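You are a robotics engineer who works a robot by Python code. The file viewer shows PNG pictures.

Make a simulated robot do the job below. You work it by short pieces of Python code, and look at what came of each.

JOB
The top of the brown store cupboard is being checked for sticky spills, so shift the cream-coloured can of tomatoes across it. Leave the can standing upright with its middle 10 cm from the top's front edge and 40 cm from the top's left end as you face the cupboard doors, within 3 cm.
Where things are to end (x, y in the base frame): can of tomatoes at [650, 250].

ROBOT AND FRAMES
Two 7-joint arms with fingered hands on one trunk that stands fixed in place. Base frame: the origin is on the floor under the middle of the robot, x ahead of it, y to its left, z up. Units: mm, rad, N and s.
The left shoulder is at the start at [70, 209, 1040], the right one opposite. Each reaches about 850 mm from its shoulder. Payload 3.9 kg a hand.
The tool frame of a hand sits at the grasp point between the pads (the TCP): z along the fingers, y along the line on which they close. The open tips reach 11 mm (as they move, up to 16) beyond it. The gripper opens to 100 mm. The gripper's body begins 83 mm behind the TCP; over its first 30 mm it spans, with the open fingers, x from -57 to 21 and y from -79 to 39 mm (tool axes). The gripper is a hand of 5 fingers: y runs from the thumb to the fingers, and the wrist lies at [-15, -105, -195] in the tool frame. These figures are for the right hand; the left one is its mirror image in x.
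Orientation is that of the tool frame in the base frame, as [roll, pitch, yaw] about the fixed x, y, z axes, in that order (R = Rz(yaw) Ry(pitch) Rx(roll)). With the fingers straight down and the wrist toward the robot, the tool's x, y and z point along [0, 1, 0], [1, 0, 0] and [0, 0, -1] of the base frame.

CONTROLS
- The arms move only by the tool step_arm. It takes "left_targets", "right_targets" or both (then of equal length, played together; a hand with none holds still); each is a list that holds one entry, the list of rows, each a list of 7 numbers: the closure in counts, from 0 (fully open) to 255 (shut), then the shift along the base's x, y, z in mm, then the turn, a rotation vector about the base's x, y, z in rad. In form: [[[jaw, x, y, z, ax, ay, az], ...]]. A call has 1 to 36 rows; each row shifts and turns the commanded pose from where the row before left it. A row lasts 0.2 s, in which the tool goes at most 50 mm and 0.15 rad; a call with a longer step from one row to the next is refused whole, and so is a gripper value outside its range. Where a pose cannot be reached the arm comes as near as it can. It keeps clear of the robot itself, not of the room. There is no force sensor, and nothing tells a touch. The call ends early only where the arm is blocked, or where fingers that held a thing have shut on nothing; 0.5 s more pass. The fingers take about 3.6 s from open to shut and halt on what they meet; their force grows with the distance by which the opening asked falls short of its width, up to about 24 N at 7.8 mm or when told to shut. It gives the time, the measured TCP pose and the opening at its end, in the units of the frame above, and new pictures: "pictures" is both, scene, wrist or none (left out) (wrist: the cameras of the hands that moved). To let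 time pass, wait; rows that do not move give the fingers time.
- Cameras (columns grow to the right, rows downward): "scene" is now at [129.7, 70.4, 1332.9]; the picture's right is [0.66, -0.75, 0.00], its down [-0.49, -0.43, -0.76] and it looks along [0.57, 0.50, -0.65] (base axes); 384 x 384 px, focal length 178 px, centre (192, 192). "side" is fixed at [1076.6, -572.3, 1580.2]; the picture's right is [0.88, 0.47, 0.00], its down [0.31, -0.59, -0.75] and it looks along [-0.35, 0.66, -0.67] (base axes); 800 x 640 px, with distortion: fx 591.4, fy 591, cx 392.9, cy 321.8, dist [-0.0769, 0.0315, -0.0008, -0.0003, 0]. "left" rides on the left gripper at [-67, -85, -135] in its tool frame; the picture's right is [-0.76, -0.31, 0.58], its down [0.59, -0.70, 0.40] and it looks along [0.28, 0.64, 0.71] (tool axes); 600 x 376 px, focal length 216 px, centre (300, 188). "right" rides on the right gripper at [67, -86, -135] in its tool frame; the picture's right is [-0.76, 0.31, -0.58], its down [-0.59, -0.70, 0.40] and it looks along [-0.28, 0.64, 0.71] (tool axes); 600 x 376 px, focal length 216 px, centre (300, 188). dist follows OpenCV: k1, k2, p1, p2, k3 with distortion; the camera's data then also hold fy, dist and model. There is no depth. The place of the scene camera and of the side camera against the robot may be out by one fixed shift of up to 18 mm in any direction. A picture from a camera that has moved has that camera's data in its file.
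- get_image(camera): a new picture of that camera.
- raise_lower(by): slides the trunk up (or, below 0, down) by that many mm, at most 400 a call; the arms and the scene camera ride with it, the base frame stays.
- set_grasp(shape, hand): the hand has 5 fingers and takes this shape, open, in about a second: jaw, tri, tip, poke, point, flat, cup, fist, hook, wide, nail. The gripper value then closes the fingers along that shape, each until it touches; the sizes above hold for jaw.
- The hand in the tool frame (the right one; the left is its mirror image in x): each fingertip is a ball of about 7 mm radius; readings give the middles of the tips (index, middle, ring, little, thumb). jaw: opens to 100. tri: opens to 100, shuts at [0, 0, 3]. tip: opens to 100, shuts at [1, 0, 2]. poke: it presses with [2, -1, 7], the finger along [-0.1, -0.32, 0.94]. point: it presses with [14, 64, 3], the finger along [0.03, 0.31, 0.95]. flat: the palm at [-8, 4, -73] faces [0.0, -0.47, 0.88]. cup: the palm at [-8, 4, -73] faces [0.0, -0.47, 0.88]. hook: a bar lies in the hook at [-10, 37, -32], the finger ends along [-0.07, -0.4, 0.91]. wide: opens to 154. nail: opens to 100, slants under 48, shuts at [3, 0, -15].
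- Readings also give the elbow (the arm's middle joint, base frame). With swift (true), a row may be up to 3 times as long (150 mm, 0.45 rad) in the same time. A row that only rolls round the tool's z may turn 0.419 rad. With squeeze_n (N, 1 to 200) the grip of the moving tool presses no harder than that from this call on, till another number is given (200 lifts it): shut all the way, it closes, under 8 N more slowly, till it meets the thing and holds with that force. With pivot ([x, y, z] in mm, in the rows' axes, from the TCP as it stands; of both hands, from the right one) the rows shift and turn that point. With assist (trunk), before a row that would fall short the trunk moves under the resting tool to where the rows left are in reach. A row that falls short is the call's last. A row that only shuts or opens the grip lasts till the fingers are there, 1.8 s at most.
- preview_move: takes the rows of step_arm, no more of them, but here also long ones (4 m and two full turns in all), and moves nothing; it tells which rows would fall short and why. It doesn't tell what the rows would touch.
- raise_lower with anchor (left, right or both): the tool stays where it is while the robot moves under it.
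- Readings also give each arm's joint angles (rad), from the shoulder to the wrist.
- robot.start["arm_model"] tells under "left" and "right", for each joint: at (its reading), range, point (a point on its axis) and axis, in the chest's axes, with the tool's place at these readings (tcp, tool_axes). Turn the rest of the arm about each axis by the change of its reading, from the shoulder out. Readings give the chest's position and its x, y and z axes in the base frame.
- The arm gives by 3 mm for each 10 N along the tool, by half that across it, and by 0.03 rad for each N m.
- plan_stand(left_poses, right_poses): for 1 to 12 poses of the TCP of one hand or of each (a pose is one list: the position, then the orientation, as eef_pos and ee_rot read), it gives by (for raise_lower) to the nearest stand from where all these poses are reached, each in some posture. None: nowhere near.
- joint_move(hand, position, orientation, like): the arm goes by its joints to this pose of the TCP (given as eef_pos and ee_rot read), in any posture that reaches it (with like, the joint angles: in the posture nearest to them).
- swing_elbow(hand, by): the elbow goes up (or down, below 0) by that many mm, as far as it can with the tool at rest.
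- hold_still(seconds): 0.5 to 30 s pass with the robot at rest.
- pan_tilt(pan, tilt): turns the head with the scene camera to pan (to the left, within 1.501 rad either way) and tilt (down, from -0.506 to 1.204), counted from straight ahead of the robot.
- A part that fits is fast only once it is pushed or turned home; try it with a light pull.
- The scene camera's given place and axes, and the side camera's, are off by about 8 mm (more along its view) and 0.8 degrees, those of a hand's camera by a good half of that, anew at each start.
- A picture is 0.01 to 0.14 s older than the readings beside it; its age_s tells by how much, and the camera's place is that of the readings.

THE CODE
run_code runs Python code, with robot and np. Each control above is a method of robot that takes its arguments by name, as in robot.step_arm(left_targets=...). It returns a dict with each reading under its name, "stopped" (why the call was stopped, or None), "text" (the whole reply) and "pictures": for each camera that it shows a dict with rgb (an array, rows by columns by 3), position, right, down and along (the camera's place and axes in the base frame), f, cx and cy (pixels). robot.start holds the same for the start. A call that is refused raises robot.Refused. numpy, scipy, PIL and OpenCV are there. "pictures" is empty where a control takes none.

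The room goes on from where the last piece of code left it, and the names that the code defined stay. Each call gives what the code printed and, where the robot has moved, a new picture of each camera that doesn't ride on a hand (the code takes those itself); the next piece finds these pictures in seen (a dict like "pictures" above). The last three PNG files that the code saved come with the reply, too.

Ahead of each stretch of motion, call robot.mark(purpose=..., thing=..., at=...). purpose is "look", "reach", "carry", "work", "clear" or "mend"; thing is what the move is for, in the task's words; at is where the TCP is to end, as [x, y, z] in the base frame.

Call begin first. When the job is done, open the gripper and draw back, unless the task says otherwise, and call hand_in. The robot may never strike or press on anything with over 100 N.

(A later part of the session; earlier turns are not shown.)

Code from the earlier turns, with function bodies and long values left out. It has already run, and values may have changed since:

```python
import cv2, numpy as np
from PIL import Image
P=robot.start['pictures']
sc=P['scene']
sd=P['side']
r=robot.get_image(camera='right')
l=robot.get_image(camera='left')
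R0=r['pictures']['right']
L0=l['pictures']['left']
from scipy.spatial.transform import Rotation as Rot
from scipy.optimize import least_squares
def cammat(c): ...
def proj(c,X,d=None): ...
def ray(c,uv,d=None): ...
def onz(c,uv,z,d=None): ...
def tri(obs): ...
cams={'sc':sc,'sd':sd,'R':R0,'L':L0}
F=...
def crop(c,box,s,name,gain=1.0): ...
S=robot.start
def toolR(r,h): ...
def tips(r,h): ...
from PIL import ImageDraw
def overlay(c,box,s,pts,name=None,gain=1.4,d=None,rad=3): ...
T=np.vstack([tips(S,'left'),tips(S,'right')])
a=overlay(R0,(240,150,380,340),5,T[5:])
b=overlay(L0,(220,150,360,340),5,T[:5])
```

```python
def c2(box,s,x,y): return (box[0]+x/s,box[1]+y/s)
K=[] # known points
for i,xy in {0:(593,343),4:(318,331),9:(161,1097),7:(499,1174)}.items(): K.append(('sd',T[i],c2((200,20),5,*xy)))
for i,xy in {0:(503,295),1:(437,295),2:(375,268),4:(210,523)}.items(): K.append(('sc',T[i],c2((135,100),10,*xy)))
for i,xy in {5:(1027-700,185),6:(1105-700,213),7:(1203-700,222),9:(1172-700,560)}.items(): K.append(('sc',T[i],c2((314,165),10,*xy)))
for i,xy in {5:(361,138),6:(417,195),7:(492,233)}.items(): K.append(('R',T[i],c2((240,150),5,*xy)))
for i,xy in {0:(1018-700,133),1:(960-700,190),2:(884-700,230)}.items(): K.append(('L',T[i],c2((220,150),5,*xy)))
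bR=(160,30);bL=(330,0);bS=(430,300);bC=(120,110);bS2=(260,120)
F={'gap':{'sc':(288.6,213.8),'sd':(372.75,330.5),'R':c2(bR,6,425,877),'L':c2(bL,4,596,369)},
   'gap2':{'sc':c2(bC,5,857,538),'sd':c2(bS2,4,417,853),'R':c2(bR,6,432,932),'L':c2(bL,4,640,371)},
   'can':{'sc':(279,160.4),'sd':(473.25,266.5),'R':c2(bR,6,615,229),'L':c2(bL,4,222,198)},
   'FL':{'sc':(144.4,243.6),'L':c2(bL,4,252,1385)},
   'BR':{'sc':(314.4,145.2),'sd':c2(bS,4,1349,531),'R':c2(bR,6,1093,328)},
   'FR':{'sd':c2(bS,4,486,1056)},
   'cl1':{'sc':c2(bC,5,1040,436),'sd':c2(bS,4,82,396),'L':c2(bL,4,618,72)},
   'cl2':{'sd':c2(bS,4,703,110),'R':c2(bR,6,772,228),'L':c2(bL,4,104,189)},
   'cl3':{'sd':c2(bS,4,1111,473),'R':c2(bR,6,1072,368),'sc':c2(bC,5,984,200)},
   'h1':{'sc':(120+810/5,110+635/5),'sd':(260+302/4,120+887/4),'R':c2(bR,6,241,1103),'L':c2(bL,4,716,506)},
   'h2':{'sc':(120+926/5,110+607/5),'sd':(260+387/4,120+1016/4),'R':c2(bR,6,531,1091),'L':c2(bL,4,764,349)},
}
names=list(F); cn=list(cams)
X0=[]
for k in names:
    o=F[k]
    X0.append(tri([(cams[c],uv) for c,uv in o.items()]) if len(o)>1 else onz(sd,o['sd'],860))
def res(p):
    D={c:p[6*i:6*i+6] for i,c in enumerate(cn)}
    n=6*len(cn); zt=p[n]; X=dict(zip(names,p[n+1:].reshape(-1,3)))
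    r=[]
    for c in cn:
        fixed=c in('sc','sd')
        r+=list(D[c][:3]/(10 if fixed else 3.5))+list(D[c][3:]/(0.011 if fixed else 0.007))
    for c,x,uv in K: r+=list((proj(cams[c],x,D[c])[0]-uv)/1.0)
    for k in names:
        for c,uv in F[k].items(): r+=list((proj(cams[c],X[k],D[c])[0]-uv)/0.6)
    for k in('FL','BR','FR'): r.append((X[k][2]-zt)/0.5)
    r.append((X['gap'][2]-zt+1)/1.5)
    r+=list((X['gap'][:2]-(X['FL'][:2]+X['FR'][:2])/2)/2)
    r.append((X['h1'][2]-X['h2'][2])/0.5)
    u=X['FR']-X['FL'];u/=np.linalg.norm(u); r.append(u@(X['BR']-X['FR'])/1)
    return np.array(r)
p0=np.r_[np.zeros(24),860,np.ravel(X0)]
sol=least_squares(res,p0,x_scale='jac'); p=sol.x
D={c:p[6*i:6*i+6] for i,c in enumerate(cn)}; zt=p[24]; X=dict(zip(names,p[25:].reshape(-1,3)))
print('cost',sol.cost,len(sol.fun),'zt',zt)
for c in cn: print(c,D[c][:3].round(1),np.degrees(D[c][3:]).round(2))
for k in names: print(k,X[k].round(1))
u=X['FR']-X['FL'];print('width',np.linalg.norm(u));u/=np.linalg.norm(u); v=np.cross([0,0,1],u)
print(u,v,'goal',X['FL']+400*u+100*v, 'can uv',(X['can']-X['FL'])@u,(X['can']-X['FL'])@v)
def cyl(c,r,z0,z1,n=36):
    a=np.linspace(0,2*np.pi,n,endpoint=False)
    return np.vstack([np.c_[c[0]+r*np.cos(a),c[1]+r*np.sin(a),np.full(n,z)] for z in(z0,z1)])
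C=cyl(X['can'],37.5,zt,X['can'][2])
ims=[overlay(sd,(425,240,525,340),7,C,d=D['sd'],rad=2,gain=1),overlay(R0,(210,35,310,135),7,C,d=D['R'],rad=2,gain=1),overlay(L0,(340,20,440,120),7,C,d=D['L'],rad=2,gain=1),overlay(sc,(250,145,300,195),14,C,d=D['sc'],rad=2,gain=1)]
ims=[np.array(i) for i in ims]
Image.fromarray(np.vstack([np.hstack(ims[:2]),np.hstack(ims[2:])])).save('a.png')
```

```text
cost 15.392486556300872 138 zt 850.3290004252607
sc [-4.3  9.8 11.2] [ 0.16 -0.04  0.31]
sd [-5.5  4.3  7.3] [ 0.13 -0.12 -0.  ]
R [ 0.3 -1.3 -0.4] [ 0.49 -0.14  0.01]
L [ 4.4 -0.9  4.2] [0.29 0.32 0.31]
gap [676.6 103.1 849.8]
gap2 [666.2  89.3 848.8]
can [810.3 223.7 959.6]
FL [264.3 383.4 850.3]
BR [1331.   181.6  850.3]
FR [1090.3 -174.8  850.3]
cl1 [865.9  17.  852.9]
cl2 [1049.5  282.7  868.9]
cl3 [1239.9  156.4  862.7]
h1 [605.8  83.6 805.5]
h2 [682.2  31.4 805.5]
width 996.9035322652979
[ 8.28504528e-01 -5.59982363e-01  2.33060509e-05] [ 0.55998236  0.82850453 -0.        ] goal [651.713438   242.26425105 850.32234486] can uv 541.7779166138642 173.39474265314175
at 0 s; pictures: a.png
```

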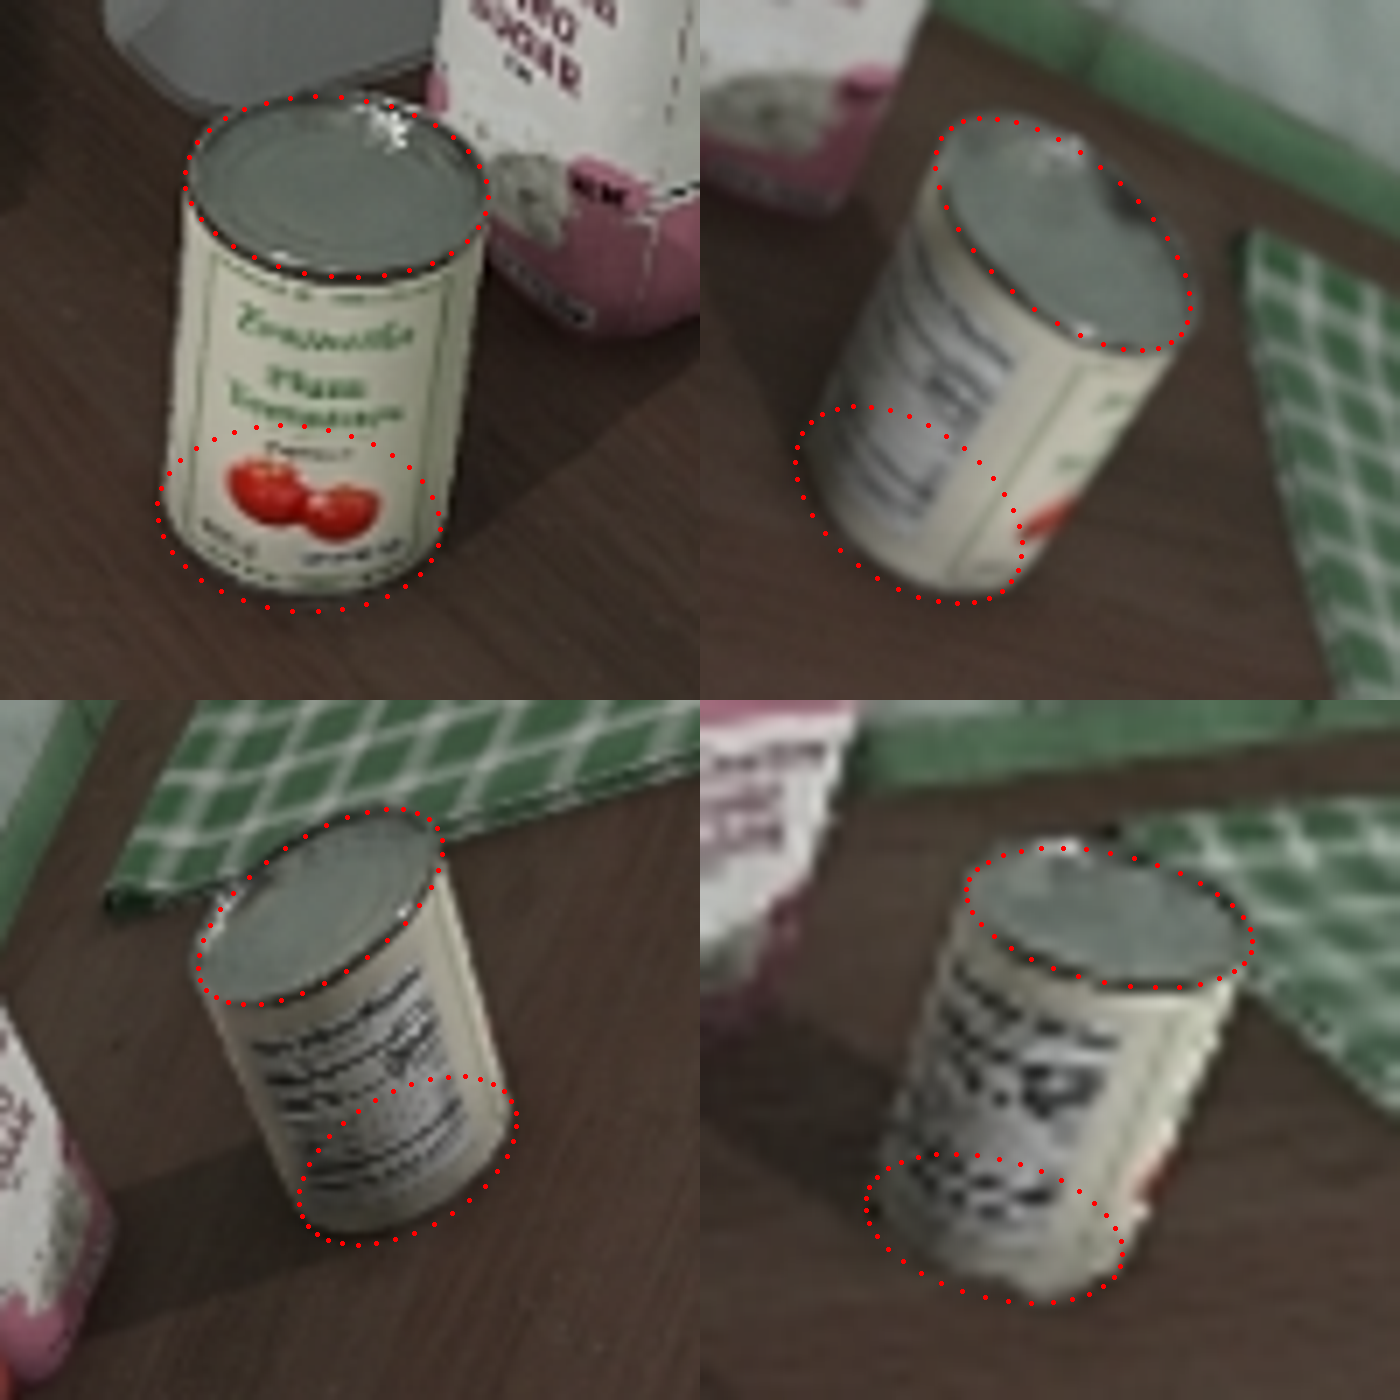

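```python
def t2(o): return tri([(cams[c],uv,D[c]) for c,uv in o.items()])
print('bag front-left bottom',onz(R0,c2(bR,6,185,135),zt,D['R']).round(),onz(L0,c2(bL,4,60,470),zt,D['L']).round(),onz(sc,c2(bC,5,600,305),zt,D['sc']).round())
print('bag front-right bottom',onz(R0,c2(bR,6,412,214),zt,D['R']).round(),onz(sd,c2(bS2,4,1005,676),zt,D['sd']).round(),onz(L0,c2(bL,4,104,385),zt,D['L']).round())
print('bag front mid bottom',onz(R0,c2(bR,6,300,190),zt,D['R']).round())
print('bag top FR',t2({'sc':c2(bC,5,714,146),'sd':c2(bS2,4,1035,420),'L':(333,53)}).round())
print('bag top FL',t2({'sc':c2(bC,5,600,145),'sd':c2(bS2,4,942,362),'L':(306.5,83)}).round())
print('box lid FR',t2({'sc':c2(bC,5,582,250),'sd':c2(bS2,4,770,405),'L':(340,110)}).round())
print('box lid FL',t2({'sc':c2(bC,5,497,265),'sd':c2(bS2,4,703,335),'L':(332,139)}).round())
# bowl rim fit
rim={'sd':[c2(bS2,4,*q) for q in[(248,190),(300,118),(400,84),(520,75),(640,100),(728,180),(680,256),(580,294),(470,305),(350,290),(275,245)]],
     'sc':[c2(bC,5,*q) for q in[(127,300),(170,238),(300,200),(420,215),(497,300),(450,370),(330,405),(200,385)]],
     'L':[(x/2,(y-752)/2) for x,y in[(660,1036),(720,1066),(745,1130),(725,1210),(660,1282),(600,1296),(540,1260)]]}
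def rb(q):
    return [np.linalg.norm(onz(cams[c],uv,q[2],D[c])[:2]-q[:2])-q[3] for c in rim for uv in rim[c]]
bowl=least_squares(rb,[520,500,960,130]).x; print('bowl',bowl.round(1))
am=S['arm_model']['left']
def fk(q,am=am):
    R=np.eye(3);t=np.zeros(3);pts=[]
    for i in range(7):
        pt=np.array(am['point'][i]);ax=np.array(am['axis'][i]);ax=ax/np.linalg.norm(ax)
        pts.append(R@pt+t)
        Ri=Rot.from_rotvec(ax*(q[i]-am['at'][i])).as_matrix()
        t=R@(pt-Ri@pt)+t; R=R@Ri
    return R@np.array(am['tcp'])+t, R@np.array(am['tool_axes']).T, np.array(pts)
def gR(head,pitch):
    h=np.radians(head);p=np.radians(pitch)
    y=np.array([np.cos(h),np.sin(h),0]); f=np.array([np.sin(h),-np.cos(h),0])
    z=f*np.cos(p)+np.array([0,0,-1])*np.sin(p); return np.c_[np.cross(y,z),y,z]
chest=np.array(S['chest position'])
P0=np.array(S['left_eef_pos']);R00=toolR(S,'left')
for head,pitch in[(45,45),(30,60),(60,30),(60,45),(45,60),(75,30),(20,60)]:
    R=gR(head,pitch); g=np.array([810,224,922.]); pre=g-R[:,2]*100
    rows=[[0,*(pre-P0),*Rot.from_matrix(R@R00.T).as_rotvec()],[0,*(g-pre),0,0,0],[0,0,0,30,0,0,0],[0,-159,23,0,0,0,0],[0,0,0,-30,0,0,0],[0,*(pre-g),0,0,0]]
    r=robot.preview_move(left_targets=[[[float(x) for x in w] for w in rows]])
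    print(head,pitch,r['text'])
print(r.keys())
```

```text
bag front-left bottom [797. 372. 850.] [799. 375. 850.] [799. 368. 850.]
bag front-right bottom [867. 329. 850.] [858. 332. 850.] [858. 329. 850.]
bag front mid bottom [825. 345. 850.]
bag top FR [ 854.  324. 1001.]
bag top FL [795. 394. 996.]
box lid FR [716. 355. 951.]
box lid FL [657. 395. 946.]
bowl [506.2 451.1 975.7 130.1]
45 45 every row is in reach
left fingertips at the last pose, as now bent (base frame): [[643.0, 333.0, 997.0], [637.0, 340.0, 982.0], [628.0, 352.0, 973.0], [607.0, 367.0, 977.0], [561.0, 254.0, 991.0]]
30 60 every row is in reach
left fingertips at the last pose, as now bent (base frame): [[676.0, 313.0, 1012.0], [671.0, 325.0, 1000.0], [664.0, 340.0, 995.0], [649.0, 358.0, 1006.0], [576.0, 260.0, 1006.0]]
60 30 every row is in reach
left fingertips at the last pose, as now bent (base frame): [[606.0, 336.0, 977.0], [602.0, 340.0, 961.0], [593.0, 347.0, 948.0], [568.0, 357.0, 946.0], [549.0, 238.0, 971.0]]
60 45 every row is in reach
left fingertips at the last pose, as now bent (base frame): [[621.0, 328.0, 997.0], [614.0, 334.0, 982.0], [601.0, 342.0, 973.0], [577.0, 351.0, 977.0], [562.0, 231.0, 991.0]]
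45 60 every row is in reach
left fingertips at the last pose, as now bent (base frame): [[658.0, 317.0, 1012.0], [650.0, 328.0, 1000.0], [639.0, 340.0, 995.0], [620.0, 354.0, 1006.0], [575.0, 240.0, 1006.0]]
75 30 left hand would fall short: row 6 (row 6: joint 3, 7 at its end (1 is at the shoulder); short by 33.0 mm and 0.0 rad; another posture of the arm reaches the last pose; with assist the robot looks for a place from which the rows are in reach)
left fingertips at the last pose, as now bent (base frame): [[584.0, 321.0, 977.0], [580.0, 325.0, 961.0], [568.0, 329.0, 948.0], [543.0, 331.0, 946.0], [554.0, 212.0, 971.0]]
20 60 every row is in reach
left fingertips at the last pose, as now bent (base frame): [[687.0, 308.0, 1012.0], [685.0, 320.0, 1000.0], [680.0, 336.0, 995.0], [668.0, 357.0, 1006.0], [580.0, 272.0, 1006.0]]
dict_keys(['stopped', 'text', 'every row is in reach', 'left fingertips at the last pose, as now bent (base frame)', 'pictures'])
at 0 s; pictures: scene, side
```

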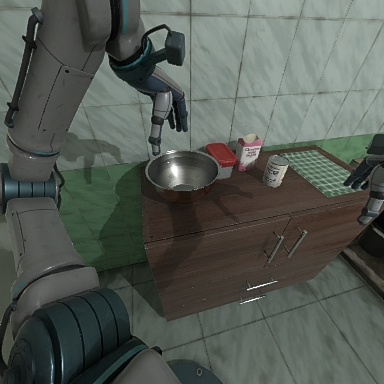

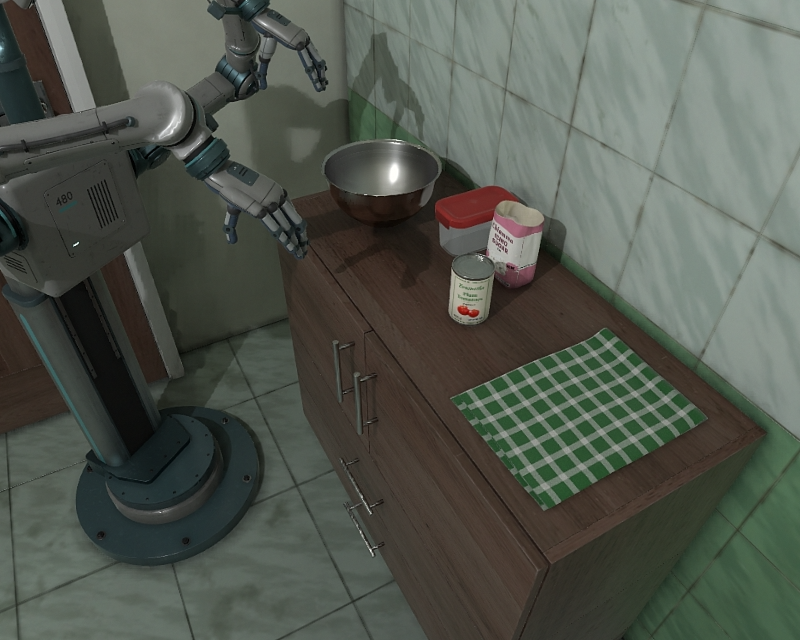

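```python
def ontool(c,uv,d,r,h,x):
    p,v=ray(c,uv,d);R=toolR(r,h);p=R.T@(p-np.array(r[h+'_eef_pos']));v=R.T@v
    return p+v*(x-p[0])/v[0]
for n,xy,x in[('PIP',(545,252),-17),('MCP',(503,130),-17),('DIP',(570,308),-14),('tip',(593,343),-6),('thIP',(297,277),-12),('thMCP',(320,198),-10)]:
    print(n,ontool(sd,c2((200,20),5,*xy),D['sd'],S,'left',x).round())
print('PIP',ontool(L0,c2((220,150),5,228,42),D['L'],S,'left',-17).round(),'thIP',ontool(L0,c2((220,150),5,493,790),D['L'],S,'left',-12).round())
lo,hi=np.array(am['range']).T
def ik(P,R,q0,w=0.02):
    def f(q):
        p,r,_=fk(q)
        return np.r_[(p+chest-P)/100,Rot.from_matrix(r@R.T).as_rotvec()*2,w*(q-q0)]
    return least_squares(f,np.clip(q0,lo+.03,hi-.03),bounds=(lo+.02,hi-.02)).x
def interp(Pa,Ra,Pb,Rb,n):
    w=Rot.from_matrix(Rb@Ra.T).as_rotvec()
    return [(Pa+(Pb-Pa)*t,Rot.from_rotvec(w*t).as_matrix()@Ra) for t in np.linspace(0,1,n+1)[1:]]
for head,pitch in[(45,45),(30,60),(55,45),(45,55),(40,50)]:
    R=gR(head,pitch); g=np.array([810,224,925.]); e=np.array([651,247,925.])
    W=[(P0,R00),(g-R[:,2]*100,R),(g,R),(e,R),(e-R[:,2]*100,R)]
    q=np.array(S['left_joint angles']); print(head,pitch,'turn',np.degrees(Rot.from_matrix(R@R00.T).magnitude()).round())
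    for a,b in zip(W,W[1:]):
        for Pp,Rr in interp(*a,*b,10): q=ik(Pp,Rr,q)
        p_,r_,pts=fk(q); print('   ',q.round(2),'err',np.linalg.norm(p_+chest-b[0]).round(1),'elbow',(pts[3]+chest).round(),'wrist',(pts[5]+chest).round())
```

```text
PIP [-17.  43. -38.]
MCP [-17.  31. -82.]
DIP [-14.  49. -17.]
tip [-6. 55. -1.]
thIP [-12. -59. -22.]
thMCP [-10. -46. -52.]
PIP [-17.  41. -39.] thIP [-12. -61. -25.]
45 45 turn 52.0
    [ 1.71  0.92  1.6   1.35 -1.75 -1.03  1.93] err 0.0 elbow [ 267.  419. 1068.] wrist [ 581.  305. 1123.]
    [ 1.6   0.69  1.56  1.12 -1.89 -0.88  1.97] err 0.0 elbow [ 312.  368. 1046.] wrist [ 631.  255. 1052.]
    [ 1.62  1.23  1.55  1.93 -2.02 -1.08  2.31] err 0.0 elbow [ 194.  471. 1045.] wrist [ 472.  278. 1052.]
    [ 1.74  1.45  1.63  2.04 -1.74 -1.18  2.12] err 0.0 elbow [ 134.  491. 1052.] wrist [ 422.  328. 1123.]
30 60 turn 32.0
    [ 1.73  0.64  1.73  0.87 -1.44 -1.24  1.3 ] err 0.0 elbow [ 316.  356. 1083.] wrist [ 639.  310. 1173.]
    [ 1.6   0.53  1.68  0.81 -1.55 -1.05  1.32] err 0.0 elbow [ 333.  330. 1051.] wrist [ 664.  267. 1086.]
    [ 1.63  1.15  1.63  1.77 -1.67 -1.18  1.76] err 0.0 elbow [ 215.  460. 1050.] wrist [ 505.  290. 1086.]
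    [ 1.77  1.24  1.71  1.75 -1.43 -1.37  1.65] err 0.0 elbow [ 190.  471. 1067.] wrist [ 480.  333. 1173.]
55 45 turn 58.0
    [ 1.74  0.89  1.57  1.44 -1.87 -1.22  2.28] err 0.0 elbow [ 272.  415. 1073.] wrist [ 570.  264. 1123.]
    [ 1.62  0.65  1.53  1.15 -2.01 -1.05  2.29] err 0.0 elbow [ 318.  359. 1050.] wrist [ 628.  223. 1052.]
    [ 1.65  1.17  1.51  1.96 -2.05 -1.3   2.6 ] err 0.0 elbow [ 209.  463. 1049.] wrist [ 469.  246. 1052.]
    [ 1.78  1.4   1.6   2.12 -1.82 -1.41  2.46] err 0.0 elbow [ 147.  488. 1057.] wrist [ 411.  287. 1123.]
45 55 turn 44.0
    [ 1.74  0.76  1.64  1.17 -1.65 -1.26  1.84] err 0.0 elbow [ 296.  386. 1081.] wrist [ 607.  278. 1158.]
    [ 1.62  0.58  1.59  0.99 -1.78 -1.08  1.85] err 0.0 elbow [ 327.  342. 1054.] wrist [ 648.  237. 1076.]
    [ 1.67  1.14  1.56  1.86 -1.84 -1.29  2.23] err 0.0 elbow [ 216.  459. 1053.] wrist [ 489.  260. 1076.]
    [ 1.8   1.29  1.65  1.93 -1.6  -1.45  2.11] err 0.0 elbow [ 175.  478. 1066.] wrist [ 448.  301. 1158.]
40 50 turn 46.0
    [ 1.71  0.84  1.65  1.21 -1.61 -1.09  1.7 ] err 0.0 elbow [ 282.  404. 1072.] wrist [ 600.  310. 1141.]
    [ 1.6   0.65  1.6   1.03 -1.75 -0.92  1.73] err 0.0 elbow [ 318.  359. 1048.] wrist [ 641.  261. 1065.]
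    [ 1.63  1.21  1.57  1.88 -1.88 -1.09  2.1 ] err 0.0 elbow [ 199.  468. 1047.] wrist [ 482.  284. 1065.]
    [ 1.76  1.38  1.66  1.94 -1.61 -1.23  1.94] err 0.0 elbow [ 151.  486. 1057.] wrist [ 441.  333. 1141.]
at 0 s; pictures: none, as the robot has not moved
```

```python
for n,xy,x in[('litMCP',(308,968),-50),('litPIP',(375,1077),-52),('ringMCP',(365,935),-32),('edge1',(230,960),-55),('edge2',(150,915),-55),('edge3',(100,870),-50),('edge4',(40,810),-42),('hyp',(200,880),-50),('ring',(60,750),-55),('back',(220,760),-15)]:
    print(n,ontool(sd,c2((200,20),5,*xy),D['sd'],S,'right',x).round())
# rough sphere model of the left hand (tool frame): centre, radius
def seg(a,b,r,n=6): return [(np.array(a)+(np.array(b)-np.array(a))*t,r) for t in np.linspace(0,1,n)]
H=seg((-6,55,0),(-6,31,-82),11)+seg((11,58,4),(11,31,-84),11)+seg((28,58,0),(28,27,-84),11)+seg((43,55,-21),(45,20,-86),11)+seg((42,20,-92),(40,-50,-128),18)+seg((0,-58,3),(0,-46,-55),12)+seg((15,-70,-148),(15,-105,-195),48)+[(np.array([-67,-85,-135]),35)]
a_=np.linspace(0,2*np.pi,180);RIM=np.c_[bowl[0]+bowl[3]*np.cos(a_),bowl[1]+bowl[3]*np.sin(a_),np.full(180,bowl[2])]
def uvz(P): d=P-X['FL']; return np.array([d@u,d@v,P[2]])
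def dbox(P,lo,hi): q=uvz(P); return np.linalg.norm(np.maximum(0,np.maximum(np.array(lo)-q,q-np.array(hi))))
def clear(P,R):
    pts=[(P+R@c,r) for c,r in H]
    return dict(bowl=round(min(np.linalg.norm(RIM-c,axis=1).min()-r for c,r in pts)),box=round(min(dbox(c,(305,222,850),(402,390,955))-r for c,r in pts)),bag=round(min(dbox(c,(428,278,850),(535,360,1005))-r for c,r in pts)),top=round(min(c[2]-r-zt for c,r in pts)))
def tcp_for(c,R,z=922):
    f=R[:,2].copy();f[2]=0;f/=np.linalg.norm(f)
    return np.array([c[0],c[1],z])+4.5*R[:,1]+3*f
for head,pitch in[(55,45),(60,45),(65,45),(60,50),(65,50),(70,45)]:
    R=gR(head,pitch); g=tcp_for(X['can'],R); e=tcp_for((652,245),R); pre=g-R[:,2]*100
    up=e+np.array([-20,0,130])
    W=[(P0,R00),(pre,R),(g,R),(e,R),(up,R)]
    q=np.array(S['left_joint angles']); print(head,pitch)
    for a,b in zip(W,W[1:]):
        for Pp,Rr in interp(*a,*b,10): q=ik(Pp,Rr,q)
        p_,r_,pts=fk(q); pts=pts+chest
        fa=min(np.linalg.norm(RIM-c,axis=1).min() for c,_ in seg(pts[3],pts[5],0,20))
        print('   ',q.round(2),'elbow',pts[3].round(),'forearm axis-rim',round(fa),clear(*b))
    rows=[[0,*(b[0]-a[0]),*Rot.from_matrix(b[1]@a[1].T).as_rotvec()] for a,b in zip(W,W[1:])]
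    print(robot.preview_move(left_targets=[[[float(x) for x in w] for w in rows]])['text'].split('\n')[0])
```

```text
litMCP [-50.  19. -80.]
litPIP [-52.  35. -48.]
ringMCP [-32.  30. -81.]
edge1 [-55.  -1. -84.]
edge2 [-55. -21. -96.]
edge3 [ -50.  -36. -106.]
edge4 [ -42.  -54. -118.]
hyp [ -50.   -7. -105.]
ring [ -55.  -38. -144.]
back [ -15.  -12. -122.]
55 45
    [ 1.73  0.88  1.57  1.42 -1.88 -1.2   2.27] elbow [ 275.  412. 1072.] forearm axis-rim 116 {'bowl': 82, 'box': 25, 'bag': 30, 'top': 112}
    [ 1.61  0.63  1.53  1.11 -2.01 -1.03  2.27] elbow [ 321.  354. 1048.] forearm axis-rim 79 {'bowl': 101, 'box': 36, 'bag': 31, 'top': 41}
    [ 1.65  1.16  1.51  1.93 -2.06 -1.29  2.6 ] elbow [ 214.  461. 1048.] forearm axis-rim 88 {'bowl': 14, 'box': 46, 'bag': 106, 'top': 41}
    [ 1.86  1.14  1.64  1.91 -1.7  -1.54  2.5 ] elbow [ 210.  459. 1083.] forearm axis-rim 167 {'bowl': 69, 'box': 92, 'bag': 127, 'top': 171}
every row is in reach
60 45
    [ 1.74  0.85  1.56  1.44 -1.9  -1.31  2.43] elbow [ 279.  407. 1074.] forearm axis-rim 118 {'bowl': 82, 'box': 21, 'bag': 36, 'top': 112}
    [ 1.62  0.6   1.51  1.11 -2.03 -1.12  2.41] elbow [ 325.  347. 1051.] forearm axis-rim 84 {'bowl': 112, 'box': 38, 'bag': 31, 'top': 41}
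    [ 1.66  1.12  1.49  1.93 -2.05 -1.41  2.73] elbow [ 223.  455. 1051.] forearm axis-rim 92 {'bowl': 17, 'box': 46, 'bag': 108, 'top': 41}
    [ 1.87  1.11  1.62  1.91 -1.7  -1.65  2.63] elbow [ 218.  453. 1087.] forearm axis-rim 169 {'bowl': 67, 'box': 93, 'bag': 129, 'top': 171}
every row is in reach
65 45
    [ 1.75  0.82  1.54  1.45 -1.91 -1.42  2.57] elbow [ 286.  399. 1078.] forearm axis-rim 122 {'bowl': 83, 'box': 19, 'bag': 43, 'top': 112}
    [ 1.63  0.56  1.49  1.09 -2.04 -1.21  2.53] elbow [ 330.  338. 1053.] forearm axis-rim 90 {'bowl': 123, 'box': 42, 'bag': 32, 'top': 41}
    [ 1.68  1.08  1.47  1.93 -2.03 -1.52  2.86] elbow [ 233.  448. 1054.] forearm axis-rim 97 {'bowl': 19, 'box': 47, 'bag': 109, 'top': 41}
    [ 1.89  1.07  1.6   1.91 -1.69 -1.75  2.76] elbow [ 227.  447. 1092.] forearm axis-rim 170 {'bowl': 65, 'box': 94, 'bag': 132, 'top': 171}
every row is in reach
60 50
    [ 1.76  0.78  1.57  1.34 -1.82 -1.4   2.35] elbow [ 293.  390. 1082.] forearm axis-rim 127 {'bowl': 98, 'box': 32, 'bag': 36, 'top': 119}
    [ 1.63  0.55  1.52  1.03 -1.94 -1.19  2.32] elbow [ 332.  333. 1055.] forearm axis-rim 93 {'bowl': 124, 'box': 41, 'bag': 31, 'top': 43}
    [ 1.69  1.08  1.5   1.89 -1.94 -1.48  2.67] elbow [ 232.  449. 1056.] forearm axis-rim 99 {'bowl': 16, 'box': 46, 'bag': 108, 'top': 43}
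    [ 1.9   1.06  1.62  1.86 -1.61 -1.74  2.6 ] elbow [ 229.  445. 1094.] forearm axis-rim 172 {'bowl': 69, 'box': 94, 'bag': 129, 'top': 173}
every row is in reach
65 50
    [ 1.77  0.74  1.55  1.34 -1.82 -1.49  2.49] elbow [ 298.  382. 1085.] forearm axis-rim 130 {'bowl': 98, 'box': 30, 'bag': 42, 'top': 119}
    [ 1.64  0.51  1.51  1.01 -1.95 -1.27  2.43] elbow [ 336.  323. 1057.] forearm axis-rim 99 {'bowl': 133, 'box': 45, 'bag': 32, 'top': 43}
    [ 1.7   1.04  1.48  1.88 -1.92 -1.59  2.8 ] elbow [ 242.  442. 1059.] forearm axis-rim 103 {'bowl': 19, 'box': 47, 'bag': 109, 'top': 43}
    [ 1.91  1.02  1.6   1.85 -1.59 -1.83  2.73] elbow [ 236.  439. 1099.] forearm axis-rim 174 {'bowl': 67, 'box': 96, 'bag': 132, 'top': 173}
every row is in reach
70 45
    [ 1.76  0.78  1.52  1.45 -1.9  -1.53  2.71] elbow [ 293.  389. 1081.] forearm axis-rim 125 {'bowl': 85, 'box': 22, 'bag': 51, 'top': 112}
    [ 1.64  0.52  1.48  1.06 -2.03 -1.3   2.64] elbow [ 335.  326. 1055.] forearm axis-rim 96 {'bowl': 133, 'box': 47, 'bag': 33, 'top': 41}
    [ 1.67  1.03  1.49  1.91 -1.99 -1.65  2.98] elbow [ 243.  441. 1053.] forearm axis-rim 99 {'bowl': 23, 'box': 48, 'bag': 111, 'top': 41}
    [ 1.87  1.02  1.62  1.9  -1.66 -1.88  2.9 ] elbow [ 238.  439. 1093.] forearm axis-rim 168 {'bowl': 63, 'box': 96, 'bag': 135, 'top': 171}
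every row is in reach
at 0 s; pictures: scene, side
```

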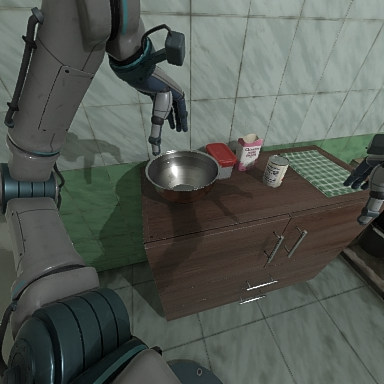

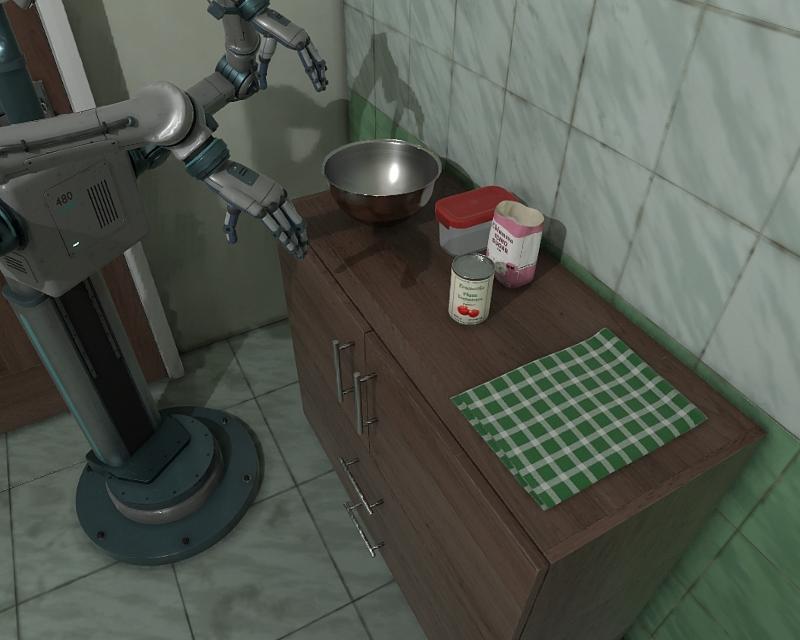

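```python
RG=gR(62,46); fG=np.array([np.sin(np.radians(62)),-np.cos(np.radians(62)),0]); Z=np.array([0,0,1.])
g=tcp_for(X['can'],RG); pre=g-55*fG+78*Z
def bez(Cp,t):
    Cp=[np.array(c,float) for c in Cp]
    while len(Cp)>1: Cp=[a+(b-a)*t for a,b in zip(Cp,Cp[1:])]
    return Cp[0]
def ease(n,k=0.3):
    t=np.linspace(0,1,1001); vv=np.minimum(1,np.minimum(t,1-t)/k); s=np.cumsum(vv); s/=s[-1]
    return np.interp(np.linspace(0,1,n+1)[1:],t,s)
def curve(Cp,Ra,Rb,n,k=0.3):
    tt=np.linspace(0,1,400); pp=np.array([bez(Cp,t) for t in tt]); L=np.r_[0,np.cumsum(np.linalg.norm(np.diff(pp,axis=0),axis=1))]; L/=L[-1]
    w=Rot.from_matrix(Rb@Ra.T).as_rotvec()
    return [(bez(Cp,np.interp(s,L,tt)),Rot.from_rotvec(w*s).as_matrix()@Ra) for s in ease(n,k)]
def torows(Pa,Ra,path,jaw):
    rows=[]
    for i,(Pp,Rr) in enumerate(path):
        j=jaw[i] if hasattr(jaw,'__len__') else jaw
        rows.append([float(j),*map(float,Pp-Pa),*map(float,Rot.from_matrix(Rr@Ra.T).as_rotvec())]); Pa,Ra=Pp,Rr
    return rows
def minclear(path):
    cs=[clear(*w) for w in path]; return {k:min(c[k] for c in cs) for k in cs[0]}
path=curve([P0,pre-90*fG+85*Z,pre],R00,RG,14)
rows=torows(P0,R00,path,0); A=np.array(rows)
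mc=minclear(path)
print(mc,np.linalg.norm(A[:,1:4],axis=1).max(),np.linalg.norm(A[:,4:],axis=1).max())
pv=robot.preview_move(left_targets=[rows]); print(pv['text'])
if pv['text'].startswith('every row') and min(mc.values())>15:
    robot.mark(purpose='reach',thing='can of tomatoes',at=[float(x) for x in g.round()])
    r1=robot.step_arm(left_targets=[rows],pictures='both'); print(r1['text']); print(pre,Rot.from_matrix(RG).as_euler('xyz'))
    L1=r1['pictures']['left']
    overlay(L1,(0,0,600,376),2,C,'a.png',d=D['L'],rad=2,gain=1.2)
```

```text
{'bowl': 92, 'box': 36, 'bag': 37, 'top': 119} 45.25592468725408 0.10965323048896167
every row is in reach
left fingertips at the last pose, as now bent (base frame): [[796.0, 298.0, 1004.0], [788.0, 304.0, 990.0], [775.0, 312.0, 981.0], [751.0, 321.0, 985.0], [741.0, 200.0, 998.0]]
time_s: 3.3
left_eef_pos: [765.5, 251.1, 1000.3]
left_ee_rot: [3.142, 0.772, 2.652]
left_width: 99.7
left_shape: jaw
left_fingertips: [[-5.9, 54.7, -0.5], [10.5, 57.8, 3.6], [27.7, 58.6, 0.2], [42.5, 54.9, -21.4], [0.2, -57.7, 2.2]]
left_joint angles: [1.735, 0.771, 1.583, 1.353, -1.895, -1.363, 2.443]
left_elbow: [294.7, 387.3, 1075.8]
right_eef_pos: [556.4, 0.8, 1066.1]
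right_ee_rot: [3.141, 0.0, 1.881]
right_width: 100.0
right_shape: jaw
right_fingertips: [[5.9, 54.6, -0.5], [-10.8, 56.8, 3.5], [-28.7, 57.5, -0.4], [-42.7, 53.1, -21.0], [-0.6, -58.5, 3.2]]
right_joint angles: [2.431, 0.464, 1.143, 1.611, 1.525, 1.285, -2.724]
right_elbow: [256.2, -313.5, 1235.9]
left joints allow a turn about the tool's z of: [1.222, -1.047]
trunk travel left (down, up): [-681.0, 159.0]
chest position: [0.5, 0.2, 1039.4]
chest axes: [[1.0, 0.0, 0.0], [0.0, 1.0, -0.0001], [0.0, 0.0001, 1.0]]
head pan, tilt: [0.723, 0.707]
[ 766.47408294  252.06620631 1000.        ] [3.14159265 0.76794487 2.65290046]
at 3 s; pictures: scene, side, a.png
```

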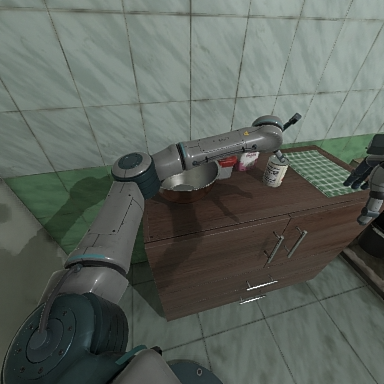

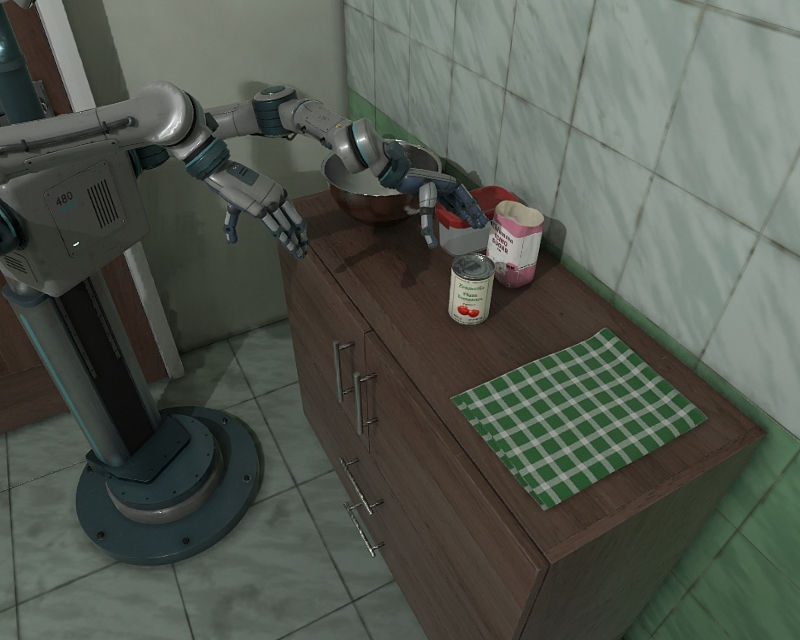

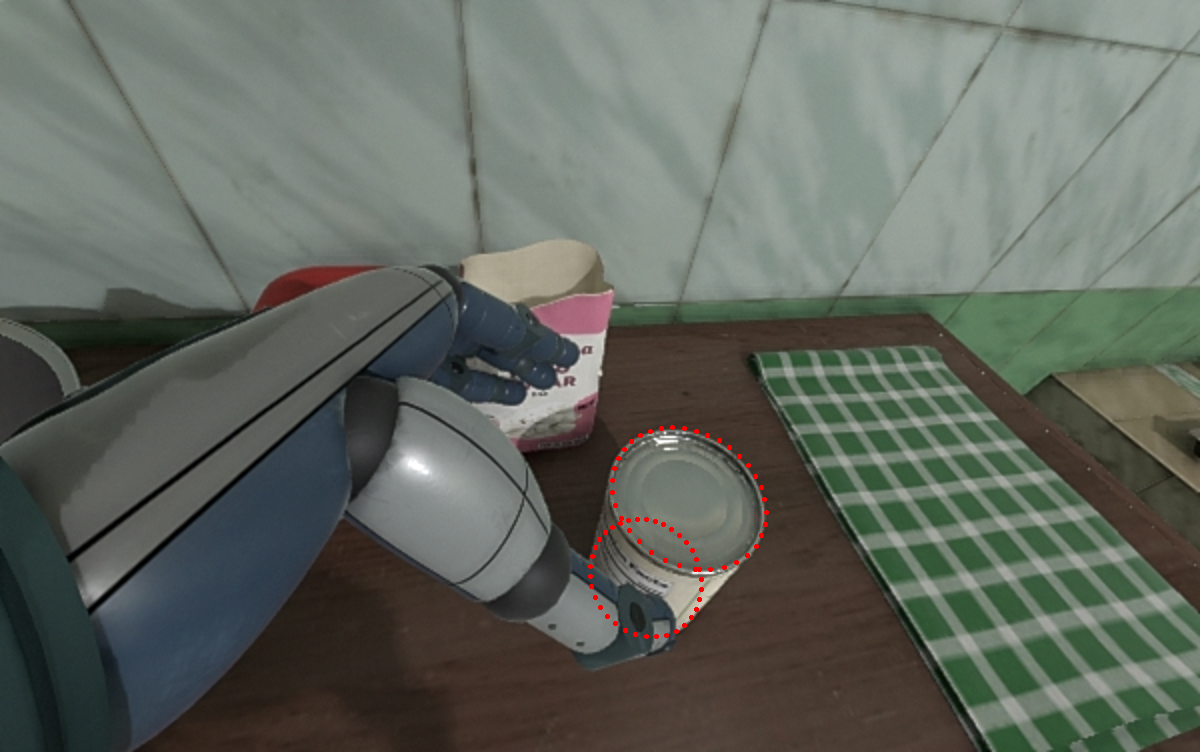

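```python
path=curve([pre,g],RG,RG,6)
rows=torows(pre,RG,path,0)+[[255,0,0,0,0,0,0]]
r2=robot.step_arm(left_targets=[rows],pictures='both'); print(r2['stopped'],r2['text'])
L2=r2['pictures']['left']
overlay(L2,(0,0,600,376),2,C,'a.png',d=D['L'],rad=2,gain=1.2)
overlay(r2['pictures']['side'],(370,170,560,340),6,C,'b.png',d=D['sd'],rad=2,gain=1.2)
```

```text
None time_s: 7.0
left_eef_pos: [813.8, 226.0, 923.1]
left_ee_rot: [-3.136, 0.772, 2.656]
left_width: 64.8
left_shape: jaw
left_fingertips: [[-6.3, 40.1, 4.3], [10.9, 36.4, 3.8], [27.2, 36.1, 1.1], [43.5, 35.9, -13.0], [-1.2, -44.4, 3.9]]
left_joint angles: [1.613, 0.579, 1.534, 1.091, -2.026, -1.171, 2.433]
left_elbow: [325.9, 340.3, 1052.1]
right_eef_pos: [556.4, 0.9, 1066.1]
right_ee_rot: [3.141, 0.0, 1.881]
right_width: 100.0
right_shape: jaw
right_fingertips: [[5.9, 54.6, -0.5], [-10.8, 56.8, 3.5], [-28.7, 57.5, -0.4], [-42.7, 53.1, -21.0], [-0.6, -58.5, 3.2]]
right_joint angles: [2.431, 0.466, 1.143, 1.611, 1.525, 1.285, -2.724]
right_elbow: [256.2, -313.5, 1235.9]
left joints allow a turn about the tool's z of: [2.094, -0.698]
trunk travel left (down, up): [-681.0, 159.0]
chest position: [0.5, 0.2, 1039.4]
chest axes: [[1.0, 0.0001, 0.0], [-0.0001, 1.0, -0.0002], [0.0, 0.0002, 1.0]]
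head pan, tilt: [0.723, 0.707]
Traceback (most recent call last):
  File "code9", line 7, in <module>
    overlay(r2['pictures']['side'],(370,170,560,340),6,C,'b.png',d=D['sd'],rad=2,gain=1.2)
            ~~~~~~~~~~~~~~^^^^^^^^
KeyError: 'side'
at 7 s; pictures: scene, side, a.png
```

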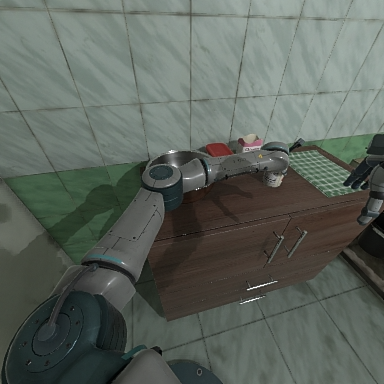

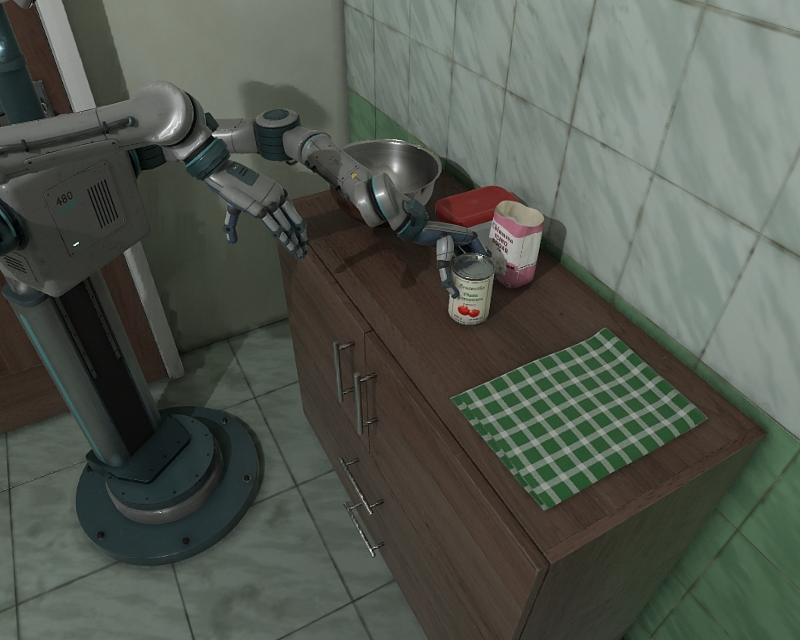

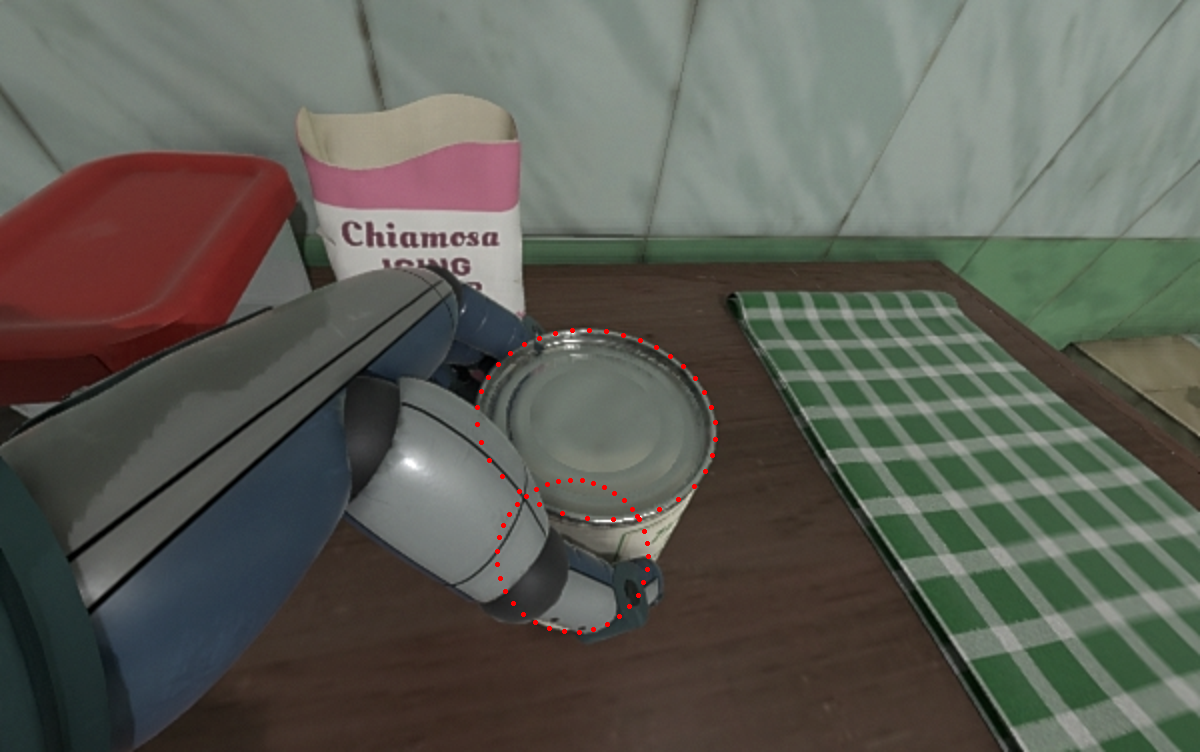

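```python
goal=np.array([653,245.]); e=tcp_for(goal,RG); hov=e+np.array([3,0,14])
path=curve([g,g+np.array([0,0,60]),hov+np.array([15,0,45]),hov],RG,RG,11,0.35)
print(minclear(path),minclear(curve([hov,e],RG,RG,4)))
rows=torows(g,RG,path,255)
pv=robot.preview_move(left_targets=[rows]); print(pv['text'])
if pv['text'].startswith('every row'):
    robot.mark(purpose='carry',thing='can of tomatoes',at=[float(x) for x in e.round()])
    r3=robot.step_arm(left_targets=[rows],pictures='wrist'); print(r3['stopped'],r3['text'])
    L3=r3['pictures']['left']
    def carried(r,pts): return (pts-np.array(r2['left_eef_pos']))@toolR(r2,'left')@toolR(r,'left').T+np.array(r['left_eef_pos'])
    C3=carried(r3,C); print('bottom',C3[:36].mean(0),C3[:36,2].min(),'top',C3[36:].mean(0))
    overlay(L3,(0,0,600,376),2,C3,'a.png',d=D['L'],rad=2,gain=1.2)
    s3=robot.get_image(camera='side')['pictures']['side']
    overlay(s3,(290,140,480,330),6,C3,'b.png',d=D['sd'],rad=2,gain=1.2)
```

```text
{'bowl': 15, 'box': 23, 'bag': 32, 'top': 45} {'bowl': 15, 'box': 45, 'bag': 105, 'top': 41}
every row is in reach
left fingertips at the last pose, as now bent (base frame): [[685.0, 279.0, 938.0], [673.0, 283.0, 926.0], [661.0, 288.0, 917.0], [642.0, 298.0, 916.0], [642.0, 206.0, 934.0]]
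stopped in row 11 (left hand): the held thing left the tool; the commanded pose is now the measured one time_s: 9.7
left_eef_pos: [658.7, 247.8, 937.0]
left_ee_rot: [3.14, 0.771, 2.651]
left_width: 27.5
left_shape: jaw
left_fingertips: [[-5.7, 17.5, 3.4], [11.2, 19.0, 3.2], [27.7, 24.6, 0.4], [43.1, 30.8, -12.0], [0.0, -19.0, 1.5]]
left_joint angles: [1.642, 1.087, 1.552, 1.909, -2.004, -1.489, 2.745]
left_elbow: [230.5, 449.7, 1056.1]
right_eef_pos: [556.1, 0.7, 1066.2]
right_ee_rot: [3.141, 0.0, 1.881]
right_width: 100.0
right_shape: jaw
right_fingertips: [[5.9, 54.6, -0.5], [-10.8, 56.8, 3.5], [-28.7, 57.5, -0.4], [-42.7, 53.1, -21.0], [-0.6, -58.5, 3.2]]
right_joint angles: [2.428, 0.468, 1.141, 1.618, 1.52, 1.278, -2.717]
right_elbow: [256.4, -315.6, 1239.7]
left joints allow a turn about the tool's z of: [4.712, -0.349]
trunk travel left (down, up): [-685.0, 155.0]
chest position: [-0.5, 0.0, 1042.4]
chest axes: [[1.0, 0.0, 0.0003], [0.0, 1.0, -0.0001], [-0.0003, 0.0001, 1.0]]
head pan, tilt: [0.723, 0.707]
stopped in row 11 (left hand): the held thing left the tool; the commanded pose is now the measured one
bottom [655.28627216 245.84561933 864.21296013] 864.0164694514315 top [655.11887681 245.29736289 973.46194437]
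at 11 s; pictures: scene, side, a.png, b.png
```

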